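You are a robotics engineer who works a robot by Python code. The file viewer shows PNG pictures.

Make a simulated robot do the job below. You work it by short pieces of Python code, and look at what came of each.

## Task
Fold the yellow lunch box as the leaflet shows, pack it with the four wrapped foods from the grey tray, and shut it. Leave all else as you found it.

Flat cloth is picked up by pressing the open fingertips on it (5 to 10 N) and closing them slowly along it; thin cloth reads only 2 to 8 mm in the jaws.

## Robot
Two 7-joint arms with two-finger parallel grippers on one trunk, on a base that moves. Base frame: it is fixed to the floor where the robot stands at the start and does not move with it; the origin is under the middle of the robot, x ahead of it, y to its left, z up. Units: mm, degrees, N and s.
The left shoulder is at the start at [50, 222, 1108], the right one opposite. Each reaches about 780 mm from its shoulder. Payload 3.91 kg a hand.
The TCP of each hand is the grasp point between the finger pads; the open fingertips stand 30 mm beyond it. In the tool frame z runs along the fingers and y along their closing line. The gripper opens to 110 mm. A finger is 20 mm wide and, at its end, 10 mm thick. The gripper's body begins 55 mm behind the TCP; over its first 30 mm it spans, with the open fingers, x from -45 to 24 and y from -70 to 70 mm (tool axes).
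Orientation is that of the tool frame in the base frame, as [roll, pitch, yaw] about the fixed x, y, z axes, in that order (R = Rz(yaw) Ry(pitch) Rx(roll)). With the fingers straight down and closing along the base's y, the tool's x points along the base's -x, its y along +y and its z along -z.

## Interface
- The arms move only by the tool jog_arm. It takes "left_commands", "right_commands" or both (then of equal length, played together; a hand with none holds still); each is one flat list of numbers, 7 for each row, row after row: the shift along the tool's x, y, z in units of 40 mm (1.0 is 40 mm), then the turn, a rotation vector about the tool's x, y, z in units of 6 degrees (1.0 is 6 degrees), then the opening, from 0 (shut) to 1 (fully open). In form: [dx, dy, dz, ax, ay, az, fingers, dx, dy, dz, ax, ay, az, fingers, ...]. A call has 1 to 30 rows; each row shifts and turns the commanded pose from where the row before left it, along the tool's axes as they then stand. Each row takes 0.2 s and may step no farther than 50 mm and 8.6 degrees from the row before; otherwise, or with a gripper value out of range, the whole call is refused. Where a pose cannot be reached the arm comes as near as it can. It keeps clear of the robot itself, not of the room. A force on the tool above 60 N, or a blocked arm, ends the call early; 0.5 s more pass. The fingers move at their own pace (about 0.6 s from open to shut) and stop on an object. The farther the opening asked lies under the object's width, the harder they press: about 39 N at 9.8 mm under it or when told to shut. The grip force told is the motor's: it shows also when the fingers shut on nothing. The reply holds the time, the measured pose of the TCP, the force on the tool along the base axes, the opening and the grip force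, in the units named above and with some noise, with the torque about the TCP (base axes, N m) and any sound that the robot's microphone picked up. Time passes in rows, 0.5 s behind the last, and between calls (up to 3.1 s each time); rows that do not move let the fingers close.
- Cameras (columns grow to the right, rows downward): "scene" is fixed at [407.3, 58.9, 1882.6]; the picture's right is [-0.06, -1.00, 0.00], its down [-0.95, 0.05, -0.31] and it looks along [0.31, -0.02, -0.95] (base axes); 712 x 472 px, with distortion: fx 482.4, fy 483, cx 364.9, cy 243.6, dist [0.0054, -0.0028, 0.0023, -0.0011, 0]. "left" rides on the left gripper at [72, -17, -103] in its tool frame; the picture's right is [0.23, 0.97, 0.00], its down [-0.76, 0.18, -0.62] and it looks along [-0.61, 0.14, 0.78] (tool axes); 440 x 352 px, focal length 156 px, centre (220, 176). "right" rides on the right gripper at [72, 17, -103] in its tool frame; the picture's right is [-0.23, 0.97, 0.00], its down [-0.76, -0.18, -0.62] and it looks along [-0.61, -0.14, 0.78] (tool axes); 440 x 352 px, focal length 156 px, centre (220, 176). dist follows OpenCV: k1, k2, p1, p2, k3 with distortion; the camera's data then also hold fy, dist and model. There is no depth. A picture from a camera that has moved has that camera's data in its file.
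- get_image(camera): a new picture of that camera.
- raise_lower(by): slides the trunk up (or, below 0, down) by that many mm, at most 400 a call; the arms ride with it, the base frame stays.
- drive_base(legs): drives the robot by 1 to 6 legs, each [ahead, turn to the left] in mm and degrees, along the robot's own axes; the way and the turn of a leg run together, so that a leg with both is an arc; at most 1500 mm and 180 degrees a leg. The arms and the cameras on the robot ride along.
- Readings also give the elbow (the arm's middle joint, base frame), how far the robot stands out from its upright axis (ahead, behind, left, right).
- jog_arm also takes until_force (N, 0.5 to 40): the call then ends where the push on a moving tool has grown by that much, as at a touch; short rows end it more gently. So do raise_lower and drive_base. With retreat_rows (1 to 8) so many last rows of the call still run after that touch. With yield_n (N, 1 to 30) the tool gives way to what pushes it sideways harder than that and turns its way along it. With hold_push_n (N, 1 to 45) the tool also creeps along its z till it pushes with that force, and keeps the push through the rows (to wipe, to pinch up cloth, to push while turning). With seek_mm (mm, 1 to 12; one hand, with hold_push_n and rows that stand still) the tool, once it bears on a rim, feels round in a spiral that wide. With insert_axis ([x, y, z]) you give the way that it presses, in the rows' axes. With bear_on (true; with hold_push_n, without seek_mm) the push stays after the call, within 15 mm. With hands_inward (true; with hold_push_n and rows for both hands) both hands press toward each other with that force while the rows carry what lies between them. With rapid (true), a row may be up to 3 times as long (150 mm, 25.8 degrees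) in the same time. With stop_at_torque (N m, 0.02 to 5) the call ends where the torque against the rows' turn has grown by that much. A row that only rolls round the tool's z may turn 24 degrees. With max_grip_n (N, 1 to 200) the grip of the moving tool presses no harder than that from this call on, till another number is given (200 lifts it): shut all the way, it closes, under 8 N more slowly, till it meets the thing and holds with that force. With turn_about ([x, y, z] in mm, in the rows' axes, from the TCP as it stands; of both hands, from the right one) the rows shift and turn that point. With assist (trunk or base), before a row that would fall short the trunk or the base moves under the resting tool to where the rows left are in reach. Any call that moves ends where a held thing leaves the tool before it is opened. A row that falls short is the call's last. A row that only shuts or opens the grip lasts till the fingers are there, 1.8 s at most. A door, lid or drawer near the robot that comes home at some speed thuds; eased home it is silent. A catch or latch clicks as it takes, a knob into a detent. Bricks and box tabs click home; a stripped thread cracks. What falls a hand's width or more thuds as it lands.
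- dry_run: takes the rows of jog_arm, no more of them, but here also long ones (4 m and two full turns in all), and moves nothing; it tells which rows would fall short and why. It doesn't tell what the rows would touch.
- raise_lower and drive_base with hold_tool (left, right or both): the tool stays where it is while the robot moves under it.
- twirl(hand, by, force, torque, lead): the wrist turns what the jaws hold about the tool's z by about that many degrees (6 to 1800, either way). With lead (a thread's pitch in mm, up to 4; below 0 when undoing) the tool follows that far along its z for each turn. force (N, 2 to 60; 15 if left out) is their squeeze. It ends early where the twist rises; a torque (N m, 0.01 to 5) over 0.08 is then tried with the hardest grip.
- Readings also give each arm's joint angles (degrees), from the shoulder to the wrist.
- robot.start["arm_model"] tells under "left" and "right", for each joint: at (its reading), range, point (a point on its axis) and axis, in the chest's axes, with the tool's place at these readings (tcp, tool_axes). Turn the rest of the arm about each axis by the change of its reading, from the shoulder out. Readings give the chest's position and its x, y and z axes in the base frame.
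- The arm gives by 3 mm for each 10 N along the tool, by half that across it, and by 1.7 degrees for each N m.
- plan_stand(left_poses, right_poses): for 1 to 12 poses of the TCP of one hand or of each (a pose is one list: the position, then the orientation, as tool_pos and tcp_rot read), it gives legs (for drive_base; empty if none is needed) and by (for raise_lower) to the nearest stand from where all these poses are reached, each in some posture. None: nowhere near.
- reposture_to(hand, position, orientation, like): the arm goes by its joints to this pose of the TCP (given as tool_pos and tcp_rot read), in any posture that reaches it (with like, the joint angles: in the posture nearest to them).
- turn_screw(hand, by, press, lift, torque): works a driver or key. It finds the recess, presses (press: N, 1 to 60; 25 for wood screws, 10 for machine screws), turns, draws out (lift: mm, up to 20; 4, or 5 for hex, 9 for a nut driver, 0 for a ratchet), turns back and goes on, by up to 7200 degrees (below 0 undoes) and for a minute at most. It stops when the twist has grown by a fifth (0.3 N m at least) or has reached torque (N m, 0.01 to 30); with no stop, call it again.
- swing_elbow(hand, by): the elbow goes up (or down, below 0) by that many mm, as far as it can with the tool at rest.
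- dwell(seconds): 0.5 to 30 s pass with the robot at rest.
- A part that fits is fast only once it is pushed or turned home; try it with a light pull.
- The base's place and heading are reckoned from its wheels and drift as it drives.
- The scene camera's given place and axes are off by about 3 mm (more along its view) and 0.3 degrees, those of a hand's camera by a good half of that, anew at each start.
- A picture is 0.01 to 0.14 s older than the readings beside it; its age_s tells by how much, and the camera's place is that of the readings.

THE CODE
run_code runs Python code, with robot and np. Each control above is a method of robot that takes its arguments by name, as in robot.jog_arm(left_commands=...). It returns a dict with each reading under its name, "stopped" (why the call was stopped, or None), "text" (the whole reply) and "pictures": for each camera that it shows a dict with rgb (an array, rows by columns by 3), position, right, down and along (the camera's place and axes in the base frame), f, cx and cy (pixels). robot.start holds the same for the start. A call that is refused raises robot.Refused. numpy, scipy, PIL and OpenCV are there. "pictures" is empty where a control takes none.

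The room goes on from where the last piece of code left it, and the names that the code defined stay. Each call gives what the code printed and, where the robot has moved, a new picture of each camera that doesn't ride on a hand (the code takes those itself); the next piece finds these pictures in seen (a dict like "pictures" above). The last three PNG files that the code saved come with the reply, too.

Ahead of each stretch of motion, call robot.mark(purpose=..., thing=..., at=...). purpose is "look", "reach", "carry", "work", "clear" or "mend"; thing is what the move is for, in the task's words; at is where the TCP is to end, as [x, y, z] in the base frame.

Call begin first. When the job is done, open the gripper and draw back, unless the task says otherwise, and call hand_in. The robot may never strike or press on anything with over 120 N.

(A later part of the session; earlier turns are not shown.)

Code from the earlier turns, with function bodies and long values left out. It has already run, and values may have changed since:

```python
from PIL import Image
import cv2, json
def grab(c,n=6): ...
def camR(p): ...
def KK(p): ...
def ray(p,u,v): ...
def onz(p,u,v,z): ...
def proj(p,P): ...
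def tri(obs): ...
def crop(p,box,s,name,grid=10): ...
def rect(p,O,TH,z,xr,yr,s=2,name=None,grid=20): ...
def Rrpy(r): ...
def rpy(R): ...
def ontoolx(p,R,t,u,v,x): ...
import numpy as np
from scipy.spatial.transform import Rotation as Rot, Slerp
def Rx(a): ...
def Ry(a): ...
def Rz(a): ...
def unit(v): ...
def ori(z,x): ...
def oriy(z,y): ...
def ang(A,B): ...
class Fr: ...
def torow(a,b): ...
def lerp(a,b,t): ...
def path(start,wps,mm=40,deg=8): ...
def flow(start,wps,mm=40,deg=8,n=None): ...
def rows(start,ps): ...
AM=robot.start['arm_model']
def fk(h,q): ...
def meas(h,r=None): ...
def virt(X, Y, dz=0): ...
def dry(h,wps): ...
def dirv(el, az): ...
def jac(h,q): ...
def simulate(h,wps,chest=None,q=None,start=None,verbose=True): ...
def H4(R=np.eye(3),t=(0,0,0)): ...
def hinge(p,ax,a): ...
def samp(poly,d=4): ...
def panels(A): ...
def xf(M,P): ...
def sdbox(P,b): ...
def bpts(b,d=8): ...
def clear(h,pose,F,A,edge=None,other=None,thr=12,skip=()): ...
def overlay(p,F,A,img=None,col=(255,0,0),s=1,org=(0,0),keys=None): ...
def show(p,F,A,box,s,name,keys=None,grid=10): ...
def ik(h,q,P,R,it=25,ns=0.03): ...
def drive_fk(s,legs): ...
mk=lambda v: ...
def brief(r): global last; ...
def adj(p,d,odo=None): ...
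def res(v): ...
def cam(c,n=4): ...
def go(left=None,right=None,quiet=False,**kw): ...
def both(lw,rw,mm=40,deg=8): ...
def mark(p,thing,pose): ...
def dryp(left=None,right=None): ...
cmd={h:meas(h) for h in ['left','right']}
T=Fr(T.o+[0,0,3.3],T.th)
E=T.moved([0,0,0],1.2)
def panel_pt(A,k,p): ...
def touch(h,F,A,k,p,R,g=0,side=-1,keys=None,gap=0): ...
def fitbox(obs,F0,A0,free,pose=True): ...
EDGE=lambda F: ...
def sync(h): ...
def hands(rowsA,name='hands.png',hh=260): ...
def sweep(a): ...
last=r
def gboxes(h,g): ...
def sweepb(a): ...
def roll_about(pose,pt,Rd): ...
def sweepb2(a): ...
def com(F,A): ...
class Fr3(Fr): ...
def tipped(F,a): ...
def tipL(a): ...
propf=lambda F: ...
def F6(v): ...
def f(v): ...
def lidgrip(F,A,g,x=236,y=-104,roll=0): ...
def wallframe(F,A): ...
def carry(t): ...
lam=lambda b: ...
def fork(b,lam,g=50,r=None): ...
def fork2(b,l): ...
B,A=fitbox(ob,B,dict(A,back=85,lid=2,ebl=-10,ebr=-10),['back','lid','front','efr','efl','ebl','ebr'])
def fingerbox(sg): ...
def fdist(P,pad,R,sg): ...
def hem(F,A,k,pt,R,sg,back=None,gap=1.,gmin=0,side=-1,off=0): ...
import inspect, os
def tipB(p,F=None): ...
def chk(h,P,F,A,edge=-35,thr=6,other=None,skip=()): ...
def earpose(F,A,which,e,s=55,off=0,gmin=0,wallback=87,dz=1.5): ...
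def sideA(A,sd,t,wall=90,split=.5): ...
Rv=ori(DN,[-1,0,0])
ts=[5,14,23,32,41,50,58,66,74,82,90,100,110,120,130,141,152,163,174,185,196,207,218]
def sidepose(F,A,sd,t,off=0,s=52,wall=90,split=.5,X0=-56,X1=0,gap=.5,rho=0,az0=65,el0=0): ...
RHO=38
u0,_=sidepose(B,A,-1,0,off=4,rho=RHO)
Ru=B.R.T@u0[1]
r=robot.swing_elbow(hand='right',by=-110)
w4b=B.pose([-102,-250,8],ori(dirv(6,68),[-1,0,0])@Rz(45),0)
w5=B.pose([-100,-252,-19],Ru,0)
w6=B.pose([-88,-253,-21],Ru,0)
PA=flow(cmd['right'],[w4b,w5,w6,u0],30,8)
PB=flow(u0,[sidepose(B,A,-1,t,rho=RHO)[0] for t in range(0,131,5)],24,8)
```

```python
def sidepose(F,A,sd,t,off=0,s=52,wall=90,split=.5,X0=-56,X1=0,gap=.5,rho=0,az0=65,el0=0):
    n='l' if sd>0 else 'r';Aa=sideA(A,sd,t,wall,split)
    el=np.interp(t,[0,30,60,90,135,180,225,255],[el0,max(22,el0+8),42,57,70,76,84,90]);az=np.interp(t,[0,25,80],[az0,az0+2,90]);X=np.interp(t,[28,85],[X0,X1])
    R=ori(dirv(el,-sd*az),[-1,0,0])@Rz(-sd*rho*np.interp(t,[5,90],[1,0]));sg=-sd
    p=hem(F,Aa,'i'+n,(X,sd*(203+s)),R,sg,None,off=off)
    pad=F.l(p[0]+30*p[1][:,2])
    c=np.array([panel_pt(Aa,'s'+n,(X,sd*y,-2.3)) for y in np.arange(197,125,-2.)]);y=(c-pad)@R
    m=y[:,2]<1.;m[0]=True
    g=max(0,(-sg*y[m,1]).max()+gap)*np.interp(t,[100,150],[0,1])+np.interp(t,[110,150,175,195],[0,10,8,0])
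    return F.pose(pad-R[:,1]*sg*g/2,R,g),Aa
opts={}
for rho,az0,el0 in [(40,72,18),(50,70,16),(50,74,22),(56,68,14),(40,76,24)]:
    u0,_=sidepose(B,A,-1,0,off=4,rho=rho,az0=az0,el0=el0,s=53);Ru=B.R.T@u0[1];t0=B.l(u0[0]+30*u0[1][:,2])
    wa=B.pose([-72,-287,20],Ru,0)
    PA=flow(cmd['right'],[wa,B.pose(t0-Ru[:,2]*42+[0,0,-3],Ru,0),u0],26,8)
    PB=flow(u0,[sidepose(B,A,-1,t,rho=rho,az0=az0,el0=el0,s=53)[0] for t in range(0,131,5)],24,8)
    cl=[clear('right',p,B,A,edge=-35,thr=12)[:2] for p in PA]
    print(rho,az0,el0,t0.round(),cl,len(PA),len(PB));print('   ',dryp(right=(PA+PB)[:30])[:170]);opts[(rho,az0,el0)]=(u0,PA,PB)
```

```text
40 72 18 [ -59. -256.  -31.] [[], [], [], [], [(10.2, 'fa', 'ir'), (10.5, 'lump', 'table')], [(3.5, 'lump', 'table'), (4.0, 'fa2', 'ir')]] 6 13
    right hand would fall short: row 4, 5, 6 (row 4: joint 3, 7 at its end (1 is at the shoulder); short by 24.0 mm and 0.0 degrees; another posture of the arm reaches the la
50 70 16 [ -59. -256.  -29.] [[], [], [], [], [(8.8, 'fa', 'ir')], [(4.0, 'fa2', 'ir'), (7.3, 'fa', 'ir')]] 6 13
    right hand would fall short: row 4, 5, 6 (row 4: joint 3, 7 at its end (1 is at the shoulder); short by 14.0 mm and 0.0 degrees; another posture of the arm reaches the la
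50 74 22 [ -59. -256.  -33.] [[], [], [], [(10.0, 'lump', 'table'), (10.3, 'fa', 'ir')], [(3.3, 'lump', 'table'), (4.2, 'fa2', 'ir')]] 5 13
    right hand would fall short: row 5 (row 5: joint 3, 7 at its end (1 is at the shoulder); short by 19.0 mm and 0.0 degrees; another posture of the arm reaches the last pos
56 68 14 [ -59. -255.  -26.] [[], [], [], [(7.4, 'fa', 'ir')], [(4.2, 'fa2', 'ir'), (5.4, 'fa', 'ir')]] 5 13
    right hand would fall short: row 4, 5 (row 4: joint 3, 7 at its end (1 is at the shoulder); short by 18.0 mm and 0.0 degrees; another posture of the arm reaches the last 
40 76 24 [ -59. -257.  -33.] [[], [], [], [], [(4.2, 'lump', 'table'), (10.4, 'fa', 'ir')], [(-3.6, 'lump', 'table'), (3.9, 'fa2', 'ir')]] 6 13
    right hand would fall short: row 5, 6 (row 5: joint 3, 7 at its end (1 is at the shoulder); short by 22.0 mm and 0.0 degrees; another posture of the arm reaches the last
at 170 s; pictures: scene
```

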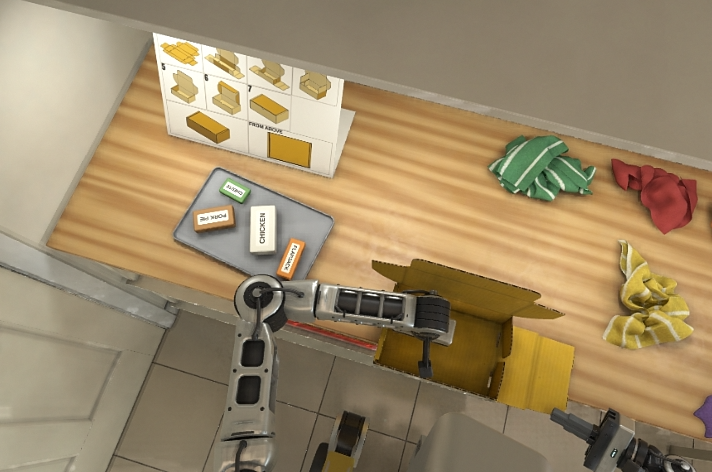

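```python
def manifold(h,pose,q0,step=4,n=120):
    C=np.array(last['chest position']);Rc=Rz(last['robot x, y, heading'][2]);P=Rc.T@(pose[0]-C);R=Rc.T@pose[1]
    def corr(q):
        for k in range(40):
            p,r,J,pts=jac(h,q);e=np.r_[(P-p)/200,Rot.from_matrix(R@r.T).as_rotvec()]
            if e@e<1e-8: break
            dq=J.T@np.linalg.solve(J@J.T+1e-5*np.eye(6),e);dq*=min(1,.1/np.abs(dq).max());q=q+np.degrees(dq)
        return q,J,pts
    q,J,pts=corr(np.array(q0,float));out=[];rg=np.array(AM[h]['range'])
    for sgn in (1,-1):
        qq=q.copy();prev=np.linalg.svd(J)[2][-1]*sgn;L=[]
        for i in range(n):
            qq,JJ,pts=corr(qq+prev*step);nn=np.linalg.svd(JJ)[2][-1];prev=nn*np.sign(nn@prev)
            L.append((qq.copy(),pts[3].copy(),np.minimum(qq-rg[:,0],rg[:,1]-qq).min()))
            if L[-1][2]<-25: break
        out=L[::-1]+out if sgn==1 else out+L
    return out
qc=last['right_joint angles']
for nm,p in (('now',cmd['right']),('wa',B.pose([-62,-295,15],ori(dirv(12,76),[-1,0,0])@Rz(52),0)),('u0',sidepose(B,A,-1,0,off=4,rho=45)[0])):
    print(nm)
    for q,e,m in manifold('right',p,qc)[::6]: print('  ',q.round().astype(int),e.round(),round(m))
```

```text
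now
   [ -45  119  -18  109   36   64 -198] [ 164. -484.   85.] -26
   [ -37  108  -18  109   22   58 -186] [ 118. -507.   59.] -14
   [ -23  100  -24  109   10   56 -176] [  84. -517.   32.] -4
   [  -6   96  -37  109    3   55 -170] [  68. -520.   16.] 2
   [  11   94  -53  109    0   55 -167] [  61. -520.    8.] 5
   [  29   94  -69  109   -2   55 -165] [  56. -520.    3.] 7
   [  46   93  -86  109   -3   55 -164] [  53. -520.   -1.] 8
   [  63   93 -102  109   -5   55 -163] [  50. -520.   -5.] 9
   [  81   94 -119  109   -6   56 -161] [  46. -520.   -9.] 11
   [  98   95 -135  109   -9   56 -159] [  41. -520.  -16.] 12
   [ 118   98 -152  109  -14   57 -155] [  30. -518.  -31.] -5
   [ 134  105 -161  109  -24   59 -146] [  11. -511.  -63.] -14
   [ 144  116 -162  109  -38   65 -134] [  -9. -492. -112.] -15
   [ 152  128 -159  109  -50   74 -124] [ -18. -460. -166.] -12
   [ 159  141 -155  109  -61   86 -116] [ -13. -416. -218.] -8
   [ 167  154 -148  109  -71  100 -110] [  10. -364. -259.] -7
   [ 176  165 -141  109  -80  114 -106] [  47. -310. -285.] -18
wa
   [  18    6   60   94 -101  142 -118] [ 151. -271. -276.] -27
   [   8   13   50   94  -88  129 -116] [ 103. -304. -282.] -14
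   [  -2   22   40   94  -77  116 -118] [  58. -346. -271.] -1
   [ -10   33   32   94  -66  103 -123] [  23. -392. -243.] 12
   [ -18   44   24   94  -55   91 -130] [   4. -437. -202.] 24
   [ -25   56   16   94  -42   81 -138] [   0. -474. -153.] 34
   [ -31   68   10   94  -28   74 -149] [  12. -500. -101.] 23
   [ -36   80    3   94  -14   70 -161] [  37. -515.  -53.] 11
   [ -32   88   -9   94   -2   68 -170] [  61. -520.  -20.] 2
   [ -15   89  -26   94   -1   68 -171] [  64. -520.  -16.] 1
   [   1   90  -43   94   -1   68 -171] [  65. -520.  -15.] 1
   [  18   90  -60   94    0   68 -172] [  65. -520.  -15.] 0
   [  35   90  -77   94    0   68 -172] [  66. -520.  -15.] 0
   [  52   90  -94   94    0   68 -172] [  66. -520.  -14.] 0
   [  69   90 -111   94    0   68 -172] [  66. -520.  -14.] 0
   [  86   90 -128   94    0   68 -172] [  66. -520.  -14.] 0
   [ 106   90 -148   94    0   68 -172] [  67. -520.  -13.] -1
   [ 122   89 -165   94    1   68 -173] [  69. -520.  -11.] -18
u0
   [  87   75 -154   95   38   71 -210] [ 134. -507.  -23.] -38
at 170 s; pictures: none, as the robot has not moved
```

```python
wa=B.pose([-64,-296,28],ori(dirv(14,83),[-1,0,0])@Rz(50),0)
PA=flow(cmd['right'],[wa],26,8);chk('right',PA,B,A,thr=20)
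print(dryp(right=PA))
for q,e,m in manifold('right',wa,[60,85,-90,94,0,68,-165])[::5]: print('  ',q.round().astype(int),e.round(),round(m))
u0,_=sidepose(B,A,-1,0,off=4,rho=36);Ru=B.R.T@u0[1];t0=B.l(u0[0]+30*u0[1][:,2])
W=[B.pose([-76,-294,2],ori(dirv(6,73),[-1,0,0])@Rz(42),0),B.pose(t0-Ru[:,2]*34+[0,0,-1],Ru,0),u0]
PA2=flow(wa,W,24,8);chk('right',PA2,B,A,thr=14)
simulate('right',W+[sidepose(B,A,-1,t,rho=36)[0] for t in (20,40,60,80,100,130,180,260)],q=[-20,52,14,90,-48,85,-130],start=wa);
```

```text
0 [ -69.6 -257.9   30.8] 0 [(18.3, 'fb', 'ir')]
1 [ -66.8 -276.9   29.4] 0 [(18.3, 'fb', 'ir')]
every row is in reach
   [ 130   82 -174   92    2   73 -175] [  96. -517.   13.] -27
   [ 120   86 -160   92   -4   73 -170] [  82. -519.   -3.] -13
   [ 107   88 -145   92   -6   74 -168] [  77. -519.   -9.] 2
   [  93   88 -131   92   -6   74 -167] [  75. -519.  -12.] 5
   [  79   88 -116   92   -7   74 -167] [  74. -519.  -14.] 5
   [  65   89 -102   92   -8   74 -166] [  73. -519.  -15.] 6
   [  49   89  -85   92   -8   74 -166] [  71. -519.  -17.] 6
   [  35   89  -71   92   -8   74 -166] [  70. -519.  -18.] 6
   [  21   88  -56   92   -9   74 -165] [  69. -519.  -20.] 7
   [   7   88  -42   92  -10   74 -165] [  68. -519.  -22.] 7
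   [  -7   87  -27   92  -11   74 -164] [  65. -519.  -26.] 8
   [ -19   85  -12   92  -14   75 -161] [  58. -518.  -36.] 11
   [ -24   78    0   92  -23   77 -154] [  42. -513.  -67.] 18
   [ -22   68    8   92  -34   82 -144] [  27. -499. -110.] 28
   [ -18   57   14   92  -45   89 -136] [  21. -476. -155.] 26
   [ -12   47   21   92  -55   97 -129] [  26. -446. -196.] 18
   [  -6   37   28   92  -65  107 -123] [  42. -410. -232.] 8
   [   1   28   35   92  -74  118 -119] [  69. -372. -257.] -3
   [   8   19   43   92  -83  129 -116] [ 103. -334. -271.] -14
   [  16   12   51   92  -92  140 -115] [ 141. -301. -273.] -25
2 [ -73.7 -287.4  -13.7] 0 [(12.9, 'fa', 'ir')]
3 [ -67.6 -273.6  -19.8] 0 [(4.9, 'fa', 'ir'), (12.4, 'fb', 'ir')]
4 [ -58.4 -253.9  -19.1] 0 [(4.3, 'fa', 'ir'), (4.8, 'fa2', 'ir'), (11.6, 'fb', 'ir'), (11.8, 'fa', 'table')]
right 0 [ -23   43   23   92  -49   88 -145] err 0 0 worst 0 elb [ -18. -431. -202.] wr [ 254. -520. -244.]
right 1 [ -23   32   26   91  -51   87 -152] err 0 0 worst 0 elb [ -32. -388. -234.] wr [ 228. -501. -289.]
right 2 [ -21   28   23   95  -56   84 -149] err 0 0 worst 0 elb [ -26. -371. -247.] wr [ 242. -470. -288.]
right 3 [ -23   35   30  112  -66   81 -142] err 0 0 worst 0 elb [ -28. -400. -226.] wr [ 250. -463. -182.]
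right 4 [ -14   49   25  119  -70   82 -136] err 0 0 worst 0 elb [  21. -451. -189.] wr [ 291. -432.  -90.]
right 5 [  13   64   -1  119  -70   82 -131] err 0 0 worst 0 elb [ 100. -489. -124.] wr [ 342. -375.  -15.]
right 6 [  45   55  -27  115  -77   93 -125] err 0 0 worst 0 elb [ 189. -460. -114.] wr [ 386. -305.   30.]
right 7 [  58   49  -40  116  -82   95 -120] err 0 0 worst 0 elb [ 231. -440.  -94.] wr [ 390. -246.   50.]
right 8 [  67   47  -52  116  -86   96 -115] err 0 0 worst 0 elb [ 254. -428.  -73.] wr [ 389. -204.   48.]
right 9 [  70   44  -64  116  -92   94 -112] err 0 0 worst 0 elb [ 266. -417.  -68.] wr [ 389. -169.   14.]
right 10 [  75   40  -78  114  -99   97 -108] err 0 0 worst 0 elb [ 284. -398.  -57.] wr [ 388. -130.  -27.]
at 170 s; pictures: scene
```

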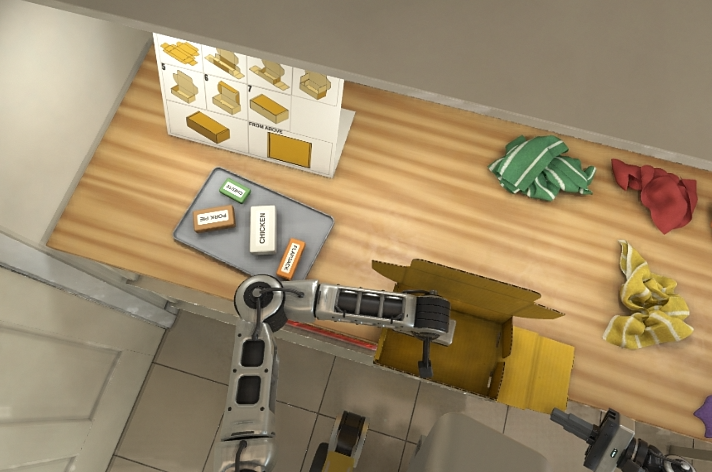

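```python
wa=B.pose([-62,-298,34],ori(dirv(14,88),[-1,0,0])@Rz(50),0)
PA=flow(cmd['right'],[wa],26,8);chk('right',PA,B,A,thr=14)
r=go(right=PA)
print(B.l(r['right_elbow']))
if r['right_joint angles'][1]<89:
    r=robot.swing_elbow(hand='right',by=-130);brief(r);print(B.l(r['right_elbow']), r.get('left_still pressing with'))
```

```text
t 171.7 stopped None
  left tip [ 7.5 50.4 -1.2] err [ 0.  -0.1  0. ] 0.0 F [-2.3  4.3 18.9] T [-0.14  0.06 -0.01] open 69.4 0.1 q [ 79  22 -86 104  80 -92  82]
  right tip [ -61.5 -300.6   33.7] err [ 0.3 -2.6 -0.4] 0.4 F [ 0.2 -0.3  0.2] T [-0.01 -0.   -0.01] open 0.3 27.6 q [ 102   85 -139   88   -6   79 -166]
  >> right joints allow a turn about the tool's z of: [340.0, 0.0]
[-298.95 -500.24  259.5 ]
t 175.2 stopped None
  left tip [ 7.6 50.3 -1.2] err [ 0.1 -0.2  0. ] 0.0 F [-2.1  4.  20.7] T [-0.08  0.1  -0.04] open 69.4 0.1 q [ 79  22 -86 104  80 -92  82]
  right tip [ -61.5 -300.5   33.9] err [ 0.4 -2.6 -0.2] 0.3 F [0.1 0.9 1.2] T [ 0.03  0.   -0.01] open 0.3 27.8 q [  45   87  -78   88  -12   80 -162]
  >> right hand out of reach, approached as far as the arm can: row 1
[-310.65 -496.71  241.  ] 20
at 175 s; pictures: scene
```

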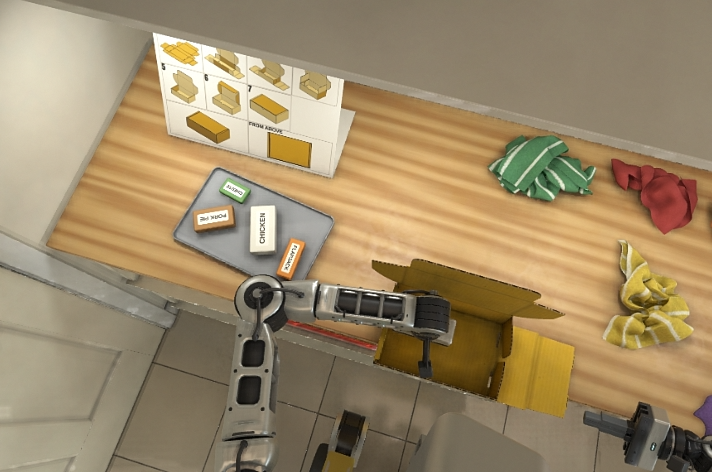

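```python
r=robot.swing_elbow(hand='right',by=-110);brief(r);print(B.l(r['right_elbow']), r.get('left_still pressing with'))
sync('right')
W=[B.pose([-72,-297,20],ori(dirv(10,79),[-1,0,0])@Rz(46),0),B.pose([-76,-294,-4],ori(dirv(4,70),[-1,0,0])@Rz(40),0),B.pose(t0-Ru[:,2]*34+[0,0,-1],Ru,0),u0]
PA2=flow(cmd['right'],W,24,7);chk('right',PA2,B,A,thr=14)
PB=flow(u0,[sidepose(B,A,-1,t,rho=36)[0] for t in range(0,131,5)],22,7.5)
print(len(PA2),len(PB),dryp(right=(PA2+PB)[:30]))
```

```text
t 177.8 stopped None
  left tip [ 7.6 50.3 -1.2] err [ 0.1 -0.2  0. ] 0.0 F [-2.4  4.5 19.9] T [-0.11  0.11 -0.04] open 69.4 0.0 q [ 79  22 -86 104  80 -92  82]
  right tip [ -61.9 -300.6   33.8] err [-0.  -2.6 -0.3] 0.3 F [ 0.2 -0.5  0.1] T [-0.    0.01 -0.03] open 0.3 27.3 q [ -14   64    7   89  -39   91 -139]
[-348.04 -474.53  132.4 ] 20
4 [ -67.7 -273.8  -19.8] 0 [(4.9, 'fa', 'ir'), (12.4, 'fb', 'ir')]
5 [ -58.4 -253.9  -19.1] 0 [(4.3, 'fa', 'ir'), (4.8, 'fa2', 'ir'), (11.6, 'fb', 'ir'), (11.8, 'fa', 'table')]
6 14 every row is in reach
at 178 s; pictures: scene
```

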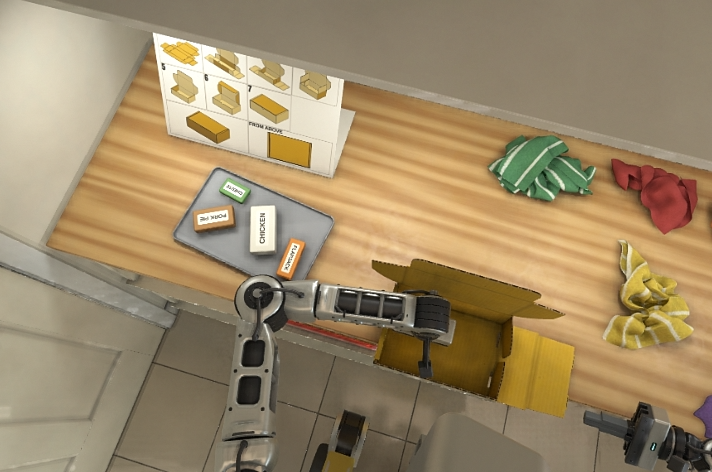

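```python
r=go(right=PA2)
m=meas('right');e=B.R.T@(m[0]-cmd['right'][0])
if np.linalg.norm(e)<5 and abs(r['right_force'][2])<3:
    mark('work','right side wall of the lunch box',PB[-1])
    r=go(right=PB)
Aa=sideA(A,-1,130)
ps,pl,pr=cam('scene'),cam('left'),cam('right')
show(ps,B,Aa,(300,230,620,450),4,'s.png',grid=20)
hands([(pl,pr,B,Aa)])
```

```text
t 179.5 stopped None
  left tip [ 7.6 50.2 -1.2] err [ 0.1 -0.3  0. ] 0.0 F [-1.9  4.7 20.9] T [-0.11  0.13  0.03] open 69.4 0.1 q [ 79  22 -86 104  80 -92  82]
  right tip [ -59.7 -252.2  -19.5] err [-1.1  1.6 -0.4] 0.4 F [-0.3 -0.2 -0.4] T [-0.01 -0.    0.  ] open 0.3 27.8 q [ -27   40   15   96  -43   74 -156]
  >> right joints allow a turn about the tool's z of: [360.0, -30.0]
t 182.8 stopped None
  left tip [ 7.6 50.1 -1.2] err [ 0.1 -0.4  0. ] 0.0 F [-2.2  4.5 21.5] T [-0.07  0.13  0.  ] open 69.4 0.0 q [ 79  22 -86 104  80 -92  82]
  right tip [   1.1 -104.9  112.7] err [1.  3.5 0.3] 0.3 F [ 0.9 -0.2  2.1] T [ 0.1  -0.01 -0.03] open 32.7 0.7 q [ -39  142   37  116  -41   47 -139]
  >> right joints allow a turn about the tool's z of: [320.0, -40.0]
at 183 s; pictures: scene, s.png, hands.png
```

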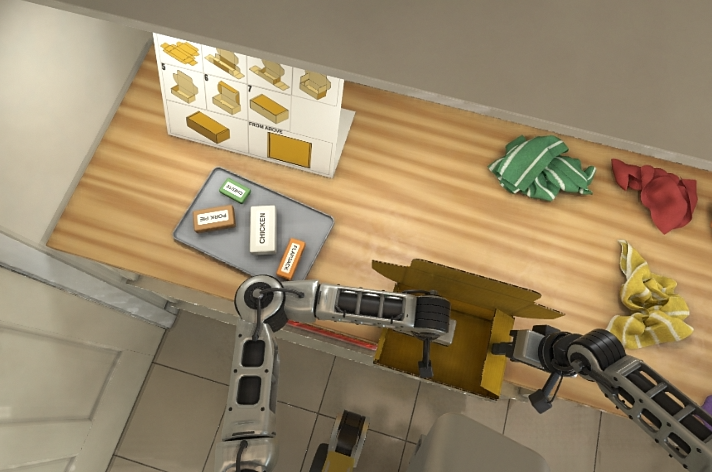

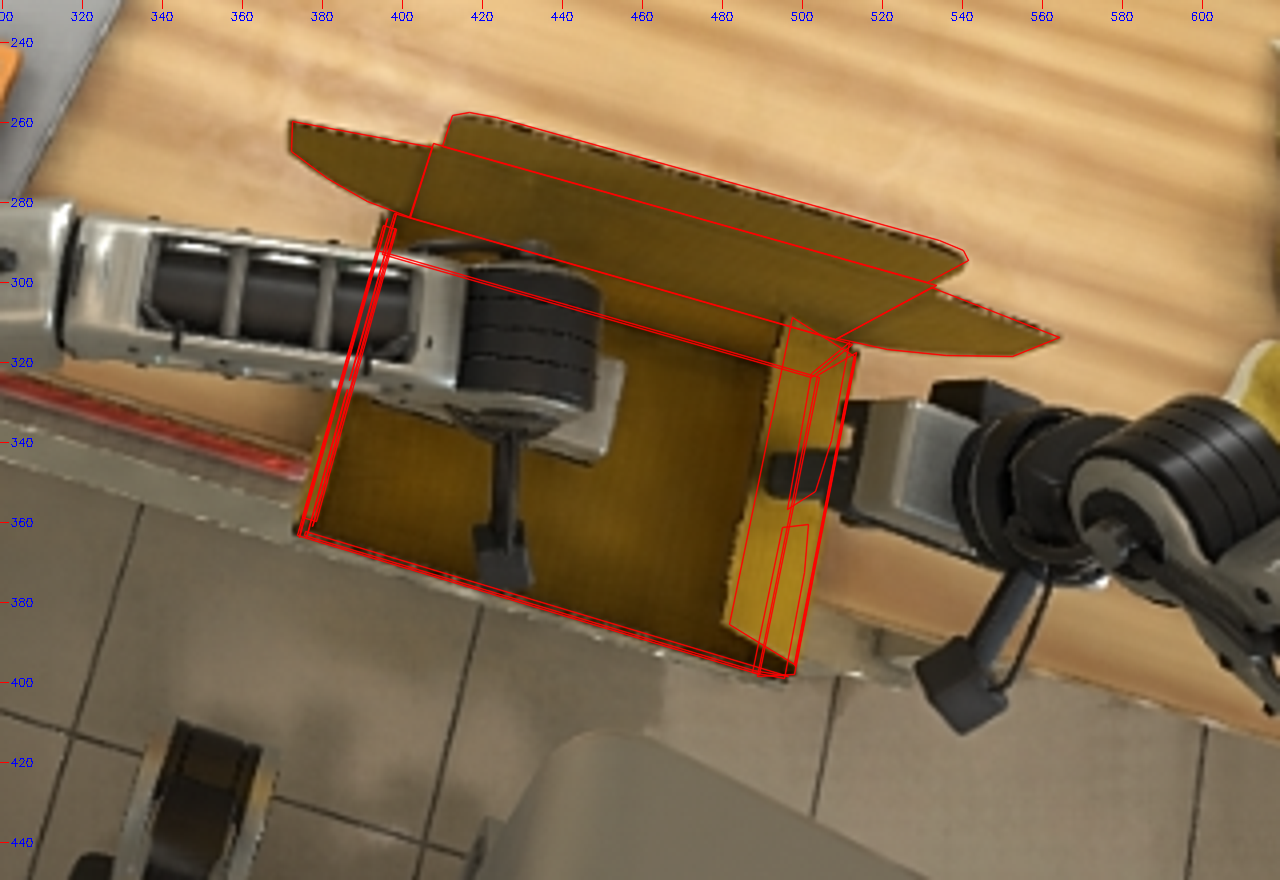

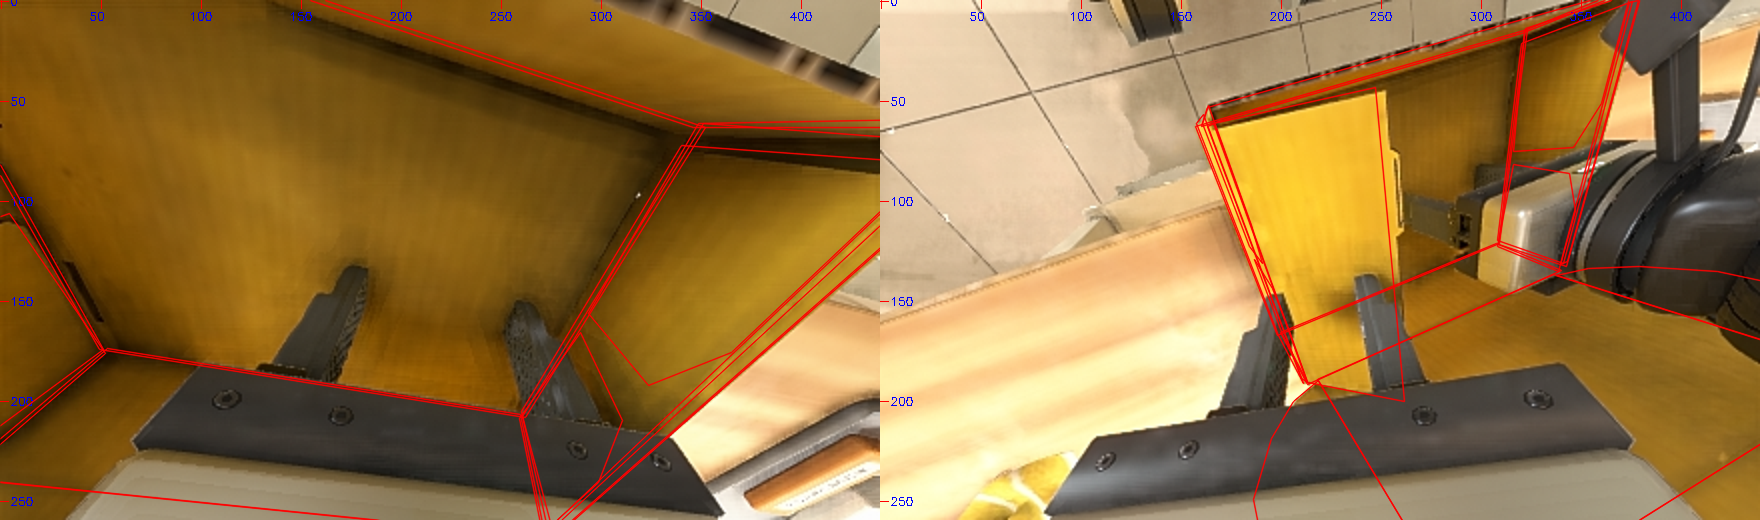

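```python
sync('right')
print(B.l(last['right_elbow']))
ts=[141,152,163,174,185,196,207,218,228,238]
PC=[sidepose(B,A,-1,t,gap=1)[0] for t in ts]
PD=[B.pose([0,-112,28.5],Rv,25),B.pose([0,-115,28.5],Rv,18),B.pose([0,-118,29.5],Rv,9),B.pose([0,-119.3,30],Rv,0)]
print([ (tipB(p),round(p[2]*110)) for p in PC[-3:]])
print(dryp(right=PC+PD))
simulate('right',PC[1::2]+PD[-1:]);
for q,e,m in manifold('right',cmd['right'],last['right_joint angles'],n=200)[::6]: print('  ',q.round().astype(int),e.round(),round(m))
```

```text
[-173.41 -379.67  441.2 ]
[(array([  -0. , -101.6,   42.6]), 48), (array([   0. , -104.2,   36.1]), 42), (array([   0. , -107.4,   30.9]), 36)]
every row is in reach
right 0 [ -44  142   41  117  -50   48 -132] err 0 0 worst 0 elb [ 229. -395.  164.] wr [ 389. -190.   38.]
right 1 [ -49  144   44  116  -56   49 -126] err 0 0 worst 0 elb [ 246. -387.  153.] wr [ 388. -173.   22.]
right 2 [ -53  146   47  116  -63   51 -120] err 0 0 worst 0 elb [ 261. -379.  141.] wr [ 388. -155.    9.]
right 3 [ -57  147   50  115  -68   55 -115] err 0 0 worst 0 elb [ 273. -373.  128.] wr [ 388. -144.   -4.]
right 4 [ -61  147   53  115  -73   59 -111] err 0 0 worst 0 elb [ 282. -371.  114.] wr [ 388. -135.  -14.]
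right 5 [ -62  147   53  115  -75   63 -110] err 0 0 worst 0 elb [ 283. -371.  113.] wr [ 388. -134.  -15.]
   [ -92  128  103  116  -77   81 -117] [ 247. -446.   -2.] -26
   [ -78  127   86  116  -71   73 -119] [ 241. -448.   39.] -12
   [ -64  129   70  116  -64   65 -123] [ 234. -442.   81.] 2
   [ -52  133   54  116  -56   57 -128] [ 227. -428.  123.] 14
   [ -42  140   41  116  -45   49 -136] [ 219. -405.  165.] 7
   [ -34  149   29  116  -29   42 -149] [ 210. -367.  206.] -2
   [ -30  157   21  116  -13   38 -163] [ 204. -332.  231.] -10
   [ -27  165   15  116    3   38 -177] [ 199. -294.  248.] -18
at 183 s; pictures: scene
```

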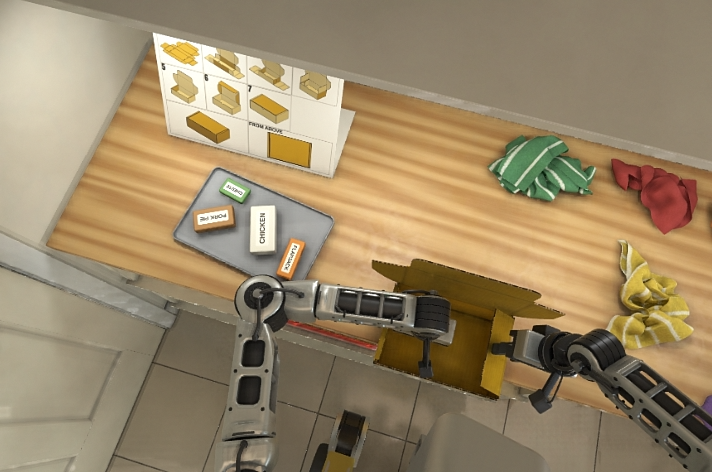

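```python
PD=[B.pose([0,-110.8,30],ori(dirv(88.5,90),[-1,0,0]),28),B.pose([0,-114.5,30],Rv,20),B.pose([0,-117.3,30.5],Rv,11),B.pose([0,-118.8,31],Rv,3),B.pose([0,-119.3,31],Rv,0),B.pose([0,-119.3,31],Rv,0)]
mark('work','right inner flap of the lunch box',PD[-1])
r=go(right=PC+PD)
Aa=sideA(A,-1,270)
ps,pl,pr=cam('scene'),cam('left'),cam('right')
hands([(pl,pr,B,Aa)])
a=np.hstack([crop(pl,(0,70,80,190),8,None,10),crop(pr,(155,30,255,150),8,None,10)])
Image.fromarray(a).save('a.png')
```

```text
t 186.5 stopped None
  left tip [ 8.6 49.4 -0.1] err [ 1.  -1.   1.1] 0.1 F [-1.1  2.4 21.3] T [-0.05  0.12  0.02] open 69.4 0.0 q [ 79  22 -86 103  80 -92  82]
  right tip [  -1.5 -117.1   32.5] err [-1.4  1.4  1.5] 1.6 F [0.5 6.8 5.7] T [ 0.88  0.15 -0.01] open 16.3 39.1 q [ -62  145   54  115  -75   63 -111]
  >> right joints allow a turn about the tool's z of: [280.0, -60.0]
at 187 s; pictures: scene, hands.png, a.png
```

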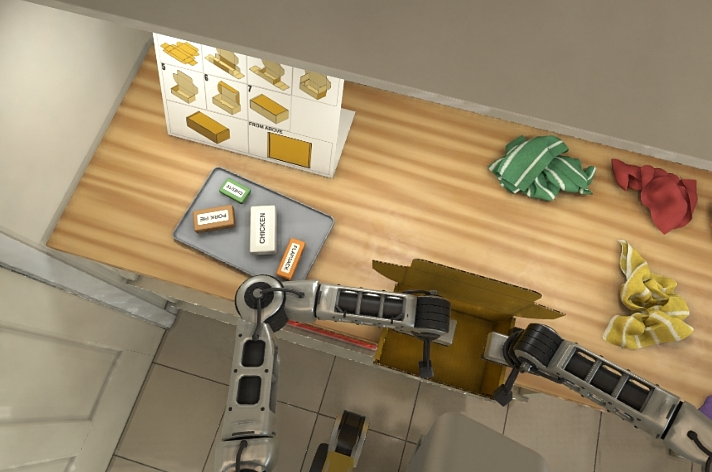

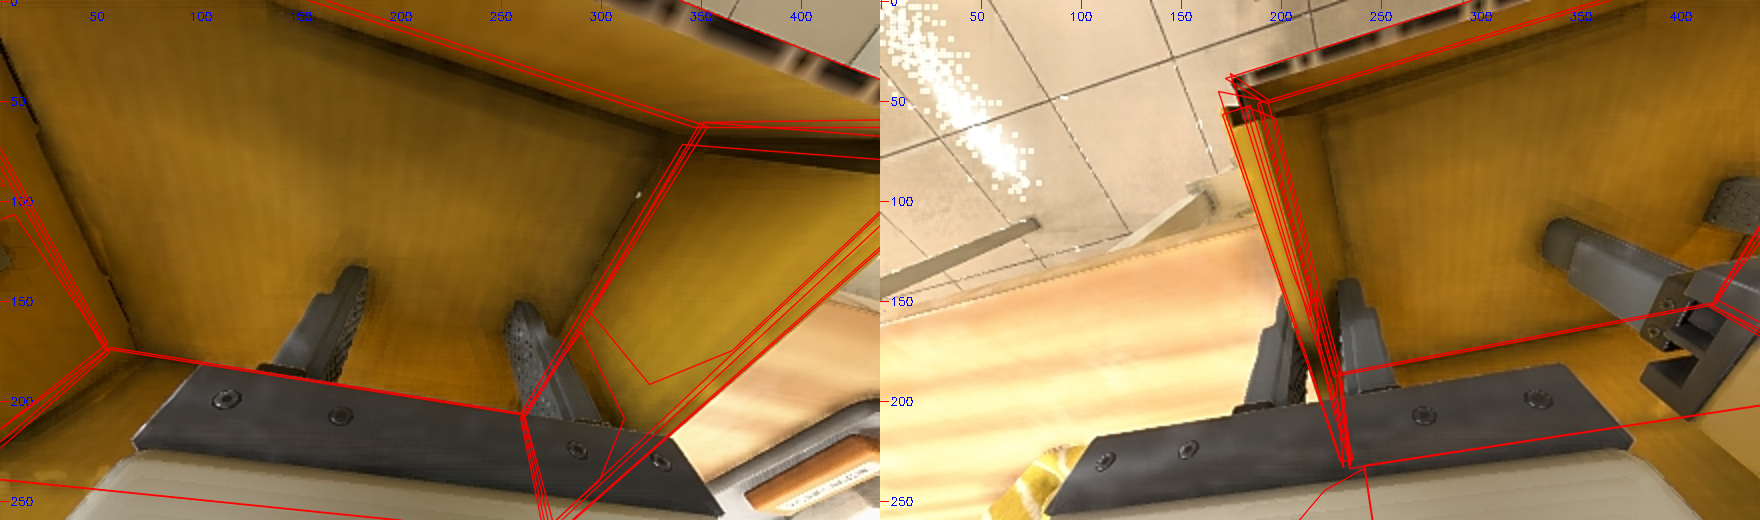

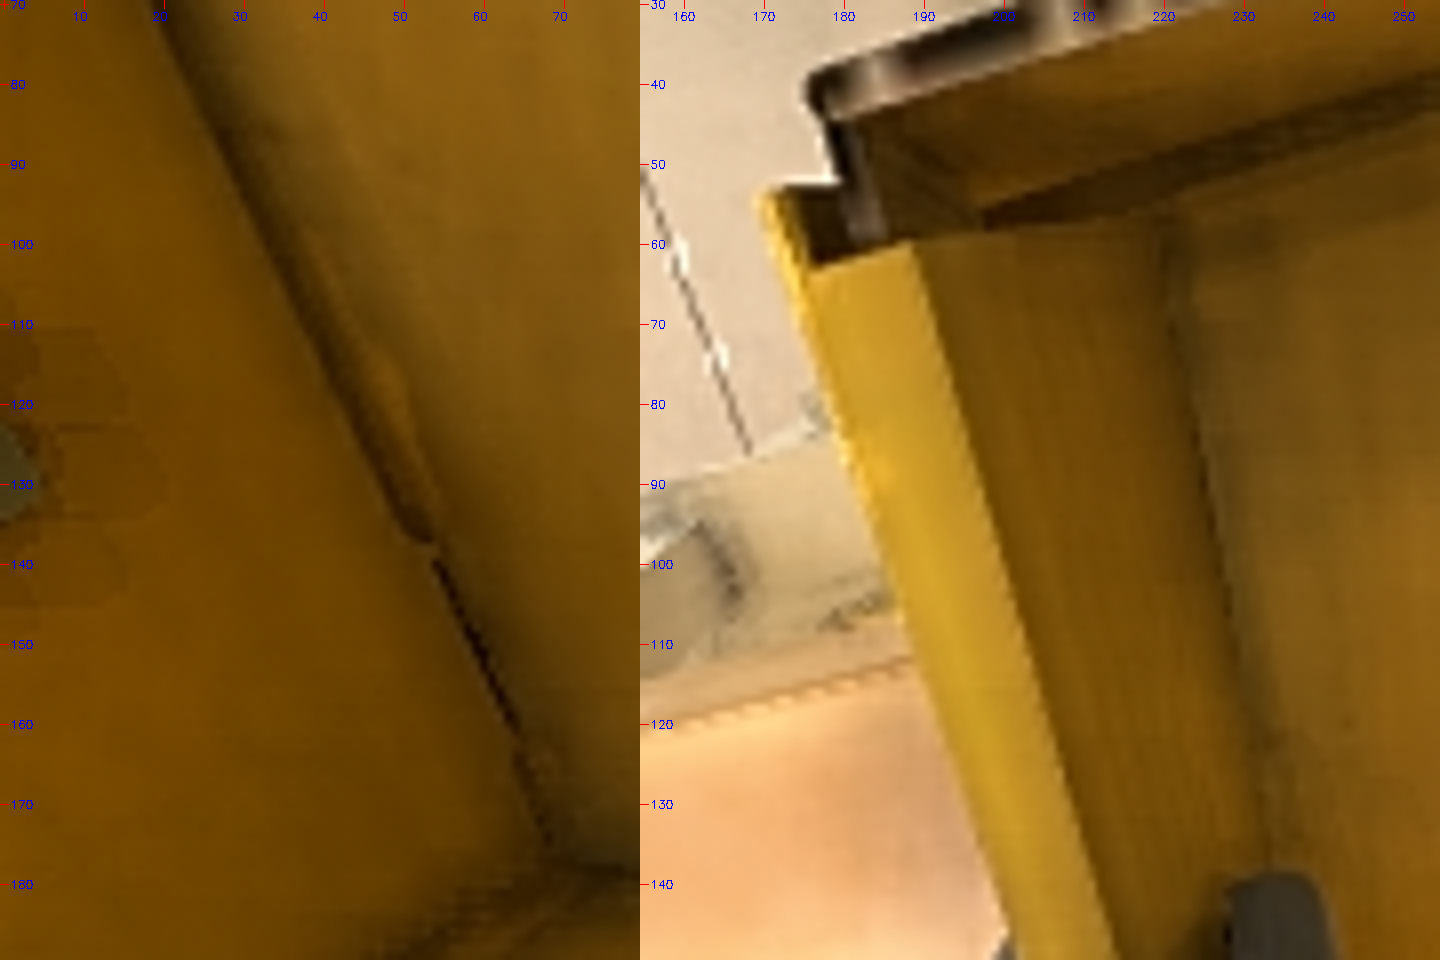

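```python
P=[B.pose([0,-119.0,33],Rv,0),B.pose([0,-119.0,35],Rv,0),B.pose([0,-119.0,35],Rv,0)]
r=go(right=P)
ps,pl,pr=cam('scene'),cam('left'),cam('right')
a=np.hstack([crop(pl,(0,70,80,190),8,None,10),crop(pr,(155,30,255,150),8,None,10)])
Image.fromarray(a).save('a.png')
```

```text
t 187.3 stopped None
  left tip [ 8.6 49.2 -0.1] err [ 1.1 -1.2  1.1] 0.1 F [-0.6  2.  20.5] T [-0.09  0.11  0.01] open 69.4 0.0 q [ 79  22 -86 103  80 -92  82]
  right tip [  -1.4 -121.5   33.2] err [-1.2 -2.6 -1.8] 0.3 F [-1.5  0.6  1. ] T [-0.07 -0.25  0.1 ] open 8.7 29.4 q [ -63  145   55  115  -76   64 -111]
  >> right joints allow a turn about the tool's z of: [280.0, -60.0]
at 187 s; pictures: scene, a.png
```

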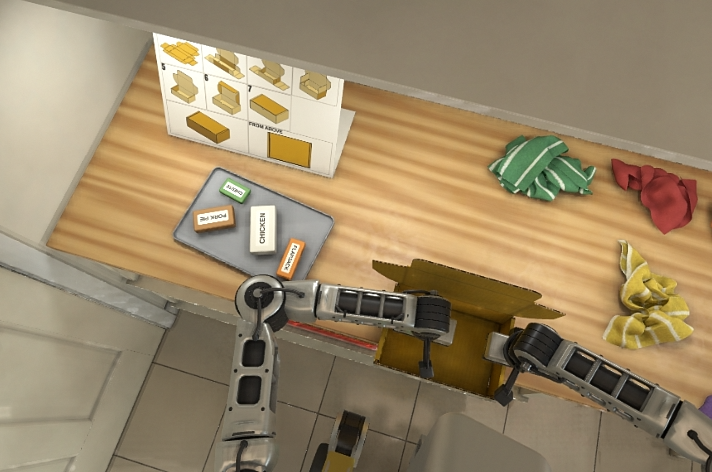

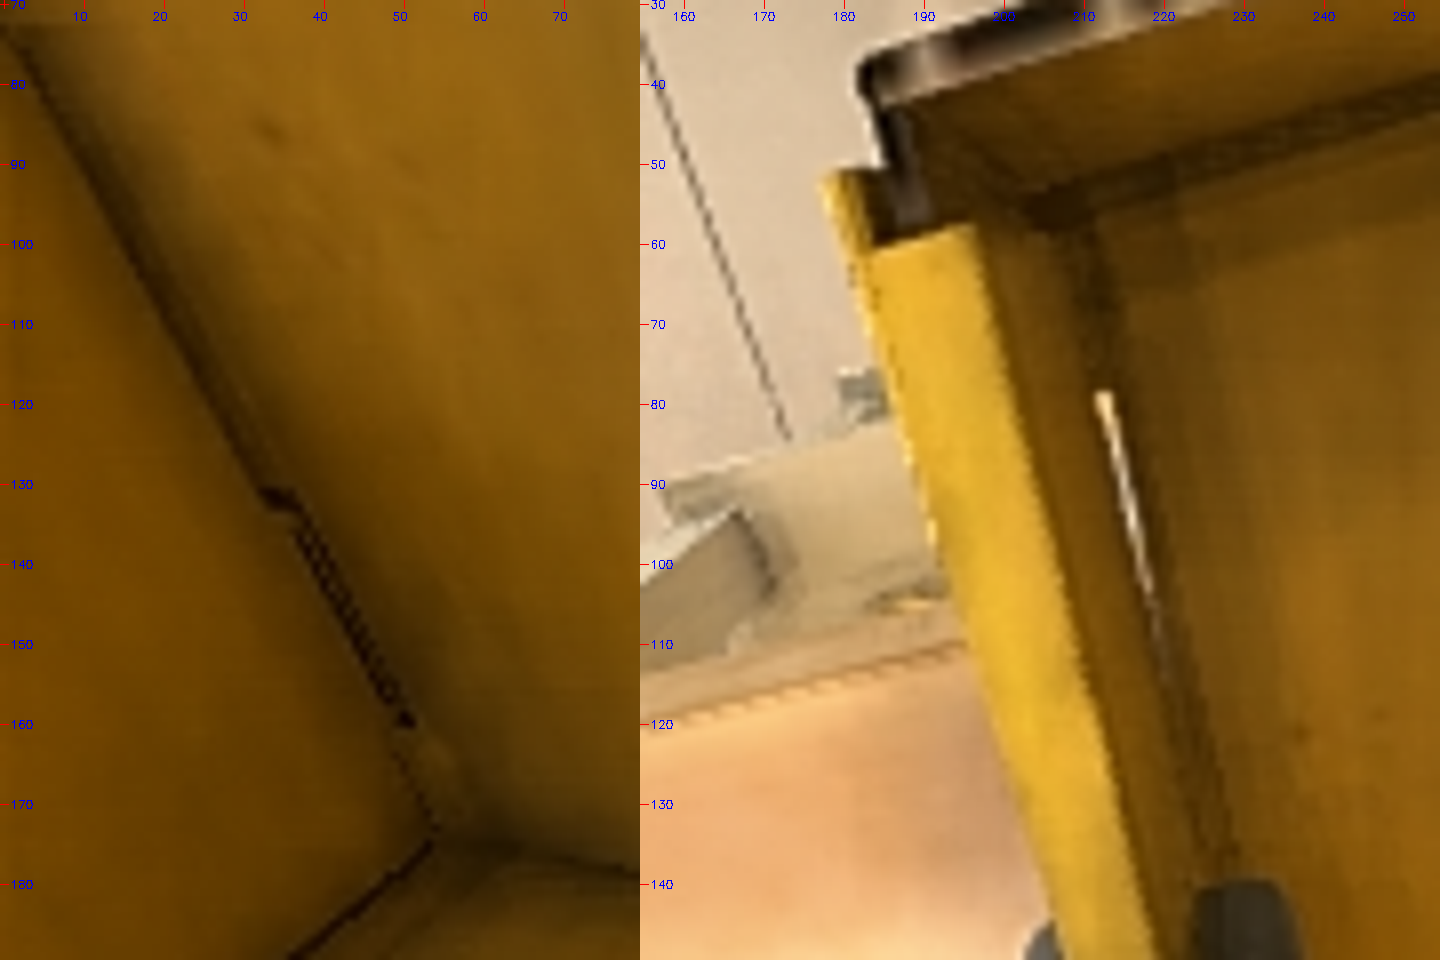

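```python
P=[B.pose([0,-118.5,z],Rv,5.5) for z in (32.5,29.5,26.5,24.5)]
r=go(right=P)
ps,pl,pr=cam('scene'),cam('left'),cam('right')
a=np.hstack([crop(pl,(0,70,80,190),8,None,10),crop(pr,(155,30,255,150),8,None,10)])
Image.fromarray(a).save('a.png')
```

```text
t 188.4 stopped None
  left tip [ 8.6 49.2 -0.1] err [ 1.  -1.2  1.1] 0.2 F [-0.1  1.8 21. ] T [-0.05  0.06 -0.07] open 69.4 0.0 q [ 79  22 -86 103  80 -92  82]
  right tip [  -0.2 -121.5   30.2] err [-0.2 -2.8  5.7] 0.4 F [-3.  -2.5 19.9] T [-0.12  0.   -0.04] open 9.4 15.1 q [ -63  146   54  115  -76   64 -110]
  >> right joints allow a turn about the tool's z of: [280.0, -60.0]
  >> heard: click, click
at 188 s; pictures: scene, a.png
```

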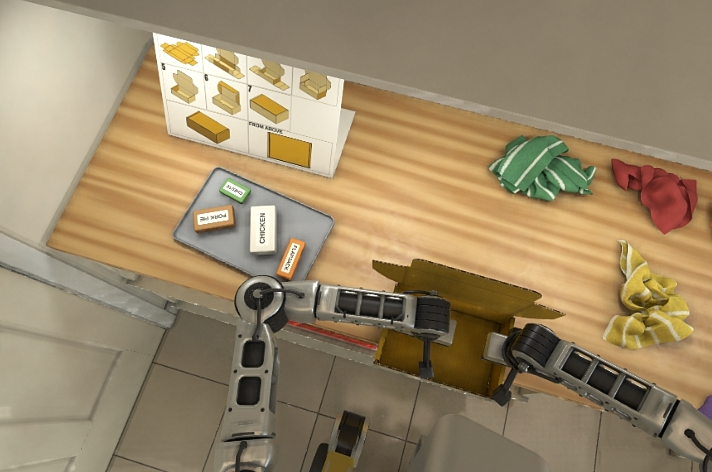

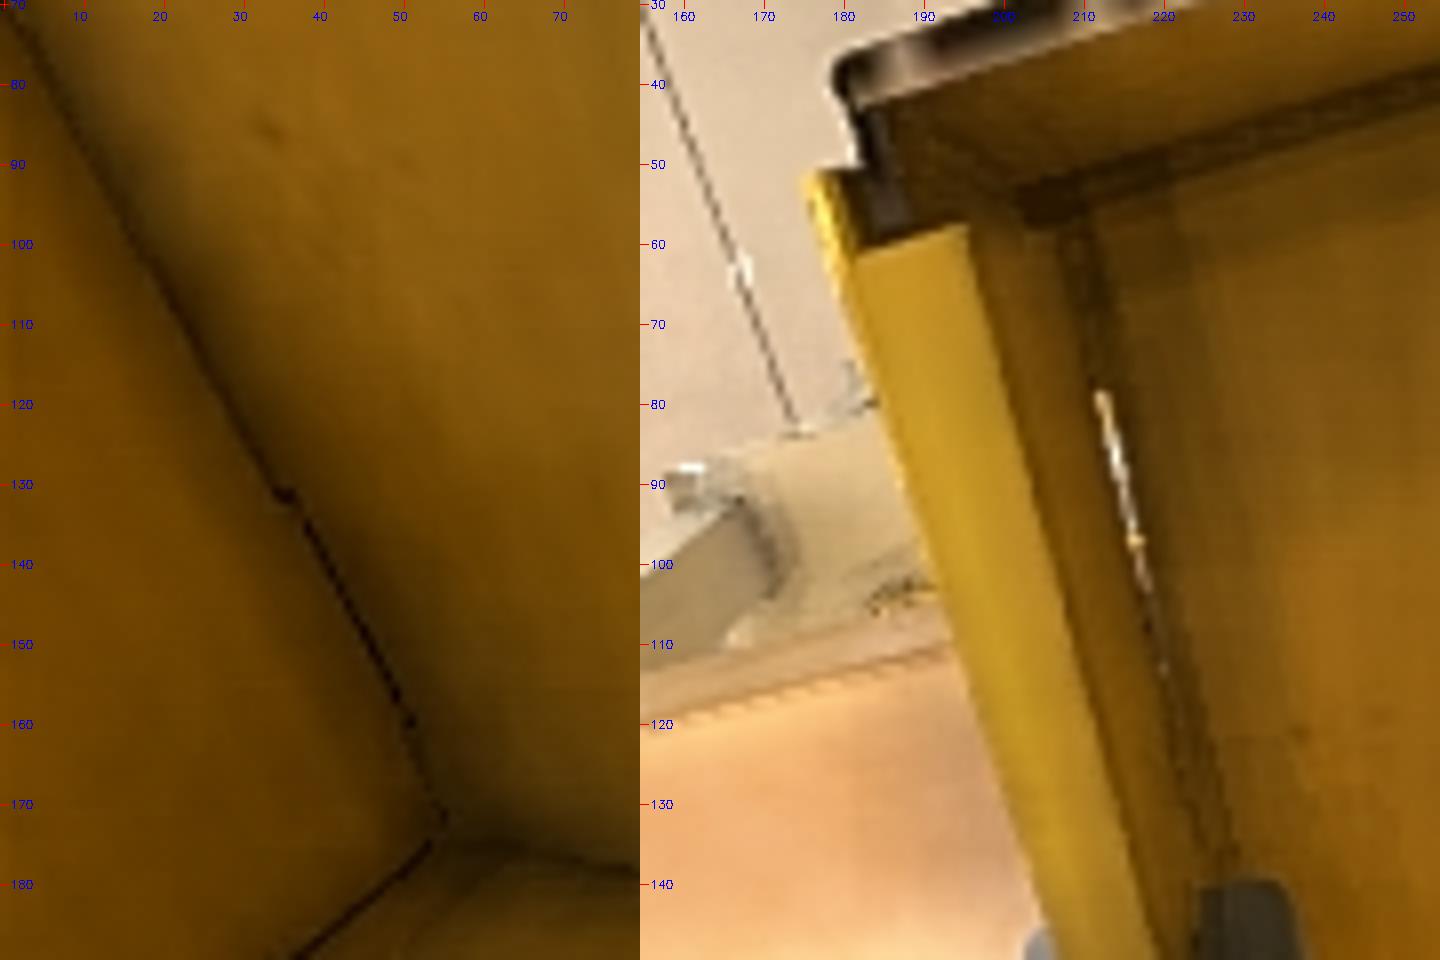

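```python
A.update(sr=90,rr=90,ir=90,efr=90,ebr=90)
print(sorted(os.listdir('pics'))[-12:],len(os.listdir('pics')))
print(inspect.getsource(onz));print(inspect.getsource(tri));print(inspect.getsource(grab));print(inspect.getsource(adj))
print(E.o,E.th,T.o,T.th)
for h in (400,450,500,550,600):
    print(h,[E.l(onz(ps,uv,842.8+h)).round() for uv in ((344,81),(700,166))])
crop(ps,(160,150,350,300),7,'a.png',10);
```

```text
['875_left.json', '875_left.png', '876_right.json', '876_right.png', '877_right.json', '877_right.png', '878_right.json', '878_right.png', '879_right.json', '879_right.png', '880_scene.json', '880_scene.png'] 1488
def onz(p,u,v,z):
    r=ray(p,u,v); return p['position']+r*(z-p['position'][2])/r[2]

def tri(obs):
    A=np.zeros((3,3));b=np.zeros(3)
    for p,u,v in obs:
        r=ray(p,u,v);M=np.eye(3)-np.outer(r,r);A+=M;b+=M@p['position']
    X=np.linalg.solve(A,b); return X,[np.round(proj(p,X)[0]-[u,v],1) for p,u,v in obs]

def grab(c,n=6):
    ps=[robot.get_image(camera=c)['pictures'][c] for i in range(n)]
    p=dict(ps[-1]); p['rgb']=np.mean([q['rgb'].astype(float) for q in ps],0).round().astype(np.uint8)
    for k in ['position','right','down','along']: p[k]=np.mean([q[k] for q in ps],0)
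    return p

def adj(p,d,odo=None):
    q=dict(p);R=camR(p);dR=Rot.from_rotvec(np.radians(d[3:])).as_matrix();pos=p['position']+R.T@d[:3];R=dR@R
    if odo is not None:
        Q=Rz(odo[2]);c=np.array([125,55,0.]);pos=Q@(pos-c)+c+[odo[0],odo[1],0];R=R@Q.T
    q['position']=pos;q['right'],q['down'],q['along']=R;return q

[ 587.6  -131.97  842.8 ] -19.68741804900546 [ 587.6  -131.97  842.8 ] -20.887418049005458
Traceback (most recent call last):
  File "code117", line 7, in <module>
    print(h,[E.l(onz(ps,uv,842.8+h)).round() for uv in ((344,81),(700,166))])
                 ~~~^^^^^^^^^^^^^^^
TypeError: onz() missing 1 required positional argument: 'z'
at 188 s; pictures: none, as the robot has not moved
```

```python
import json,glob
for h in (400,450,500,550,600):
    print(h,[E.l(onz(ps,*uv,842.8+h)).round() for uv in ((344,81),(700,166))])
fs=sorted(glob.glob('pics/*_left.json'),key=lambda f:int(os.path.basename(f).split('_')[0]))
print(open(fs[-1]).read()[:600])
def load(f):
    j=json.load(open(f));j['rgb']=np.array(Image.open(f[:-5]+'.png').convert('RGB'))
    for k in('position','right','down','along'): j[k]=np.array(j[k],float)
    return j
prev=None;sel=[]
for f in fs:
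    j=json.load(open(f));p=np.array(j['position'])
    if prev is None or np.linalg.norm(p-prev)>15: sel.append(f)
    prev=p
print(len(sel))
th=[]
for f in sel[-20:]:
    a=np.array(Image.open(f[:-5]+'.png').convert('RGB'));a=a[:240].copy();cv2.putText(a,os.path.basename(f)[:4],(5,20),0,.7,(255,0,0),2);th.append(a)
while len(th)%4: th.append(th[0]*0)
Image.fromarray(np.vstack([np.hstack(th[i:i+4]) for i in range(0,len(th),4)])).save('b.png')
crop(ps,(160,150,350,300),7,'a.png',10);
```

```text
400 [array([221., 283., 400.]), array([ 225., -264.,  400.])]
450 [array([186., 271., 450.]), array([ 190., -234.,  450.])]
500 [array([150., 258., 500.]), array([ 154., -204.,  500.])]
550 [array([115., 245., 550.]), array([ 118., -174.,  550.])]
600 [array([ 79., 232., 600.]), array([  82., -144.,  600.])]
{"position": [470.5, -57.8, 976.7], "right": [0.1142, 0.9934, -0.0007], "down": [0.7724, -0.0883, 0.629], "along": [0.6248, -0.0724, -0.7774], "f": 155.8, "cx": 220.0, "cy": 176.0, "age_s": 0.044}
26
at 188 s; pictures: b.png, a.png
```

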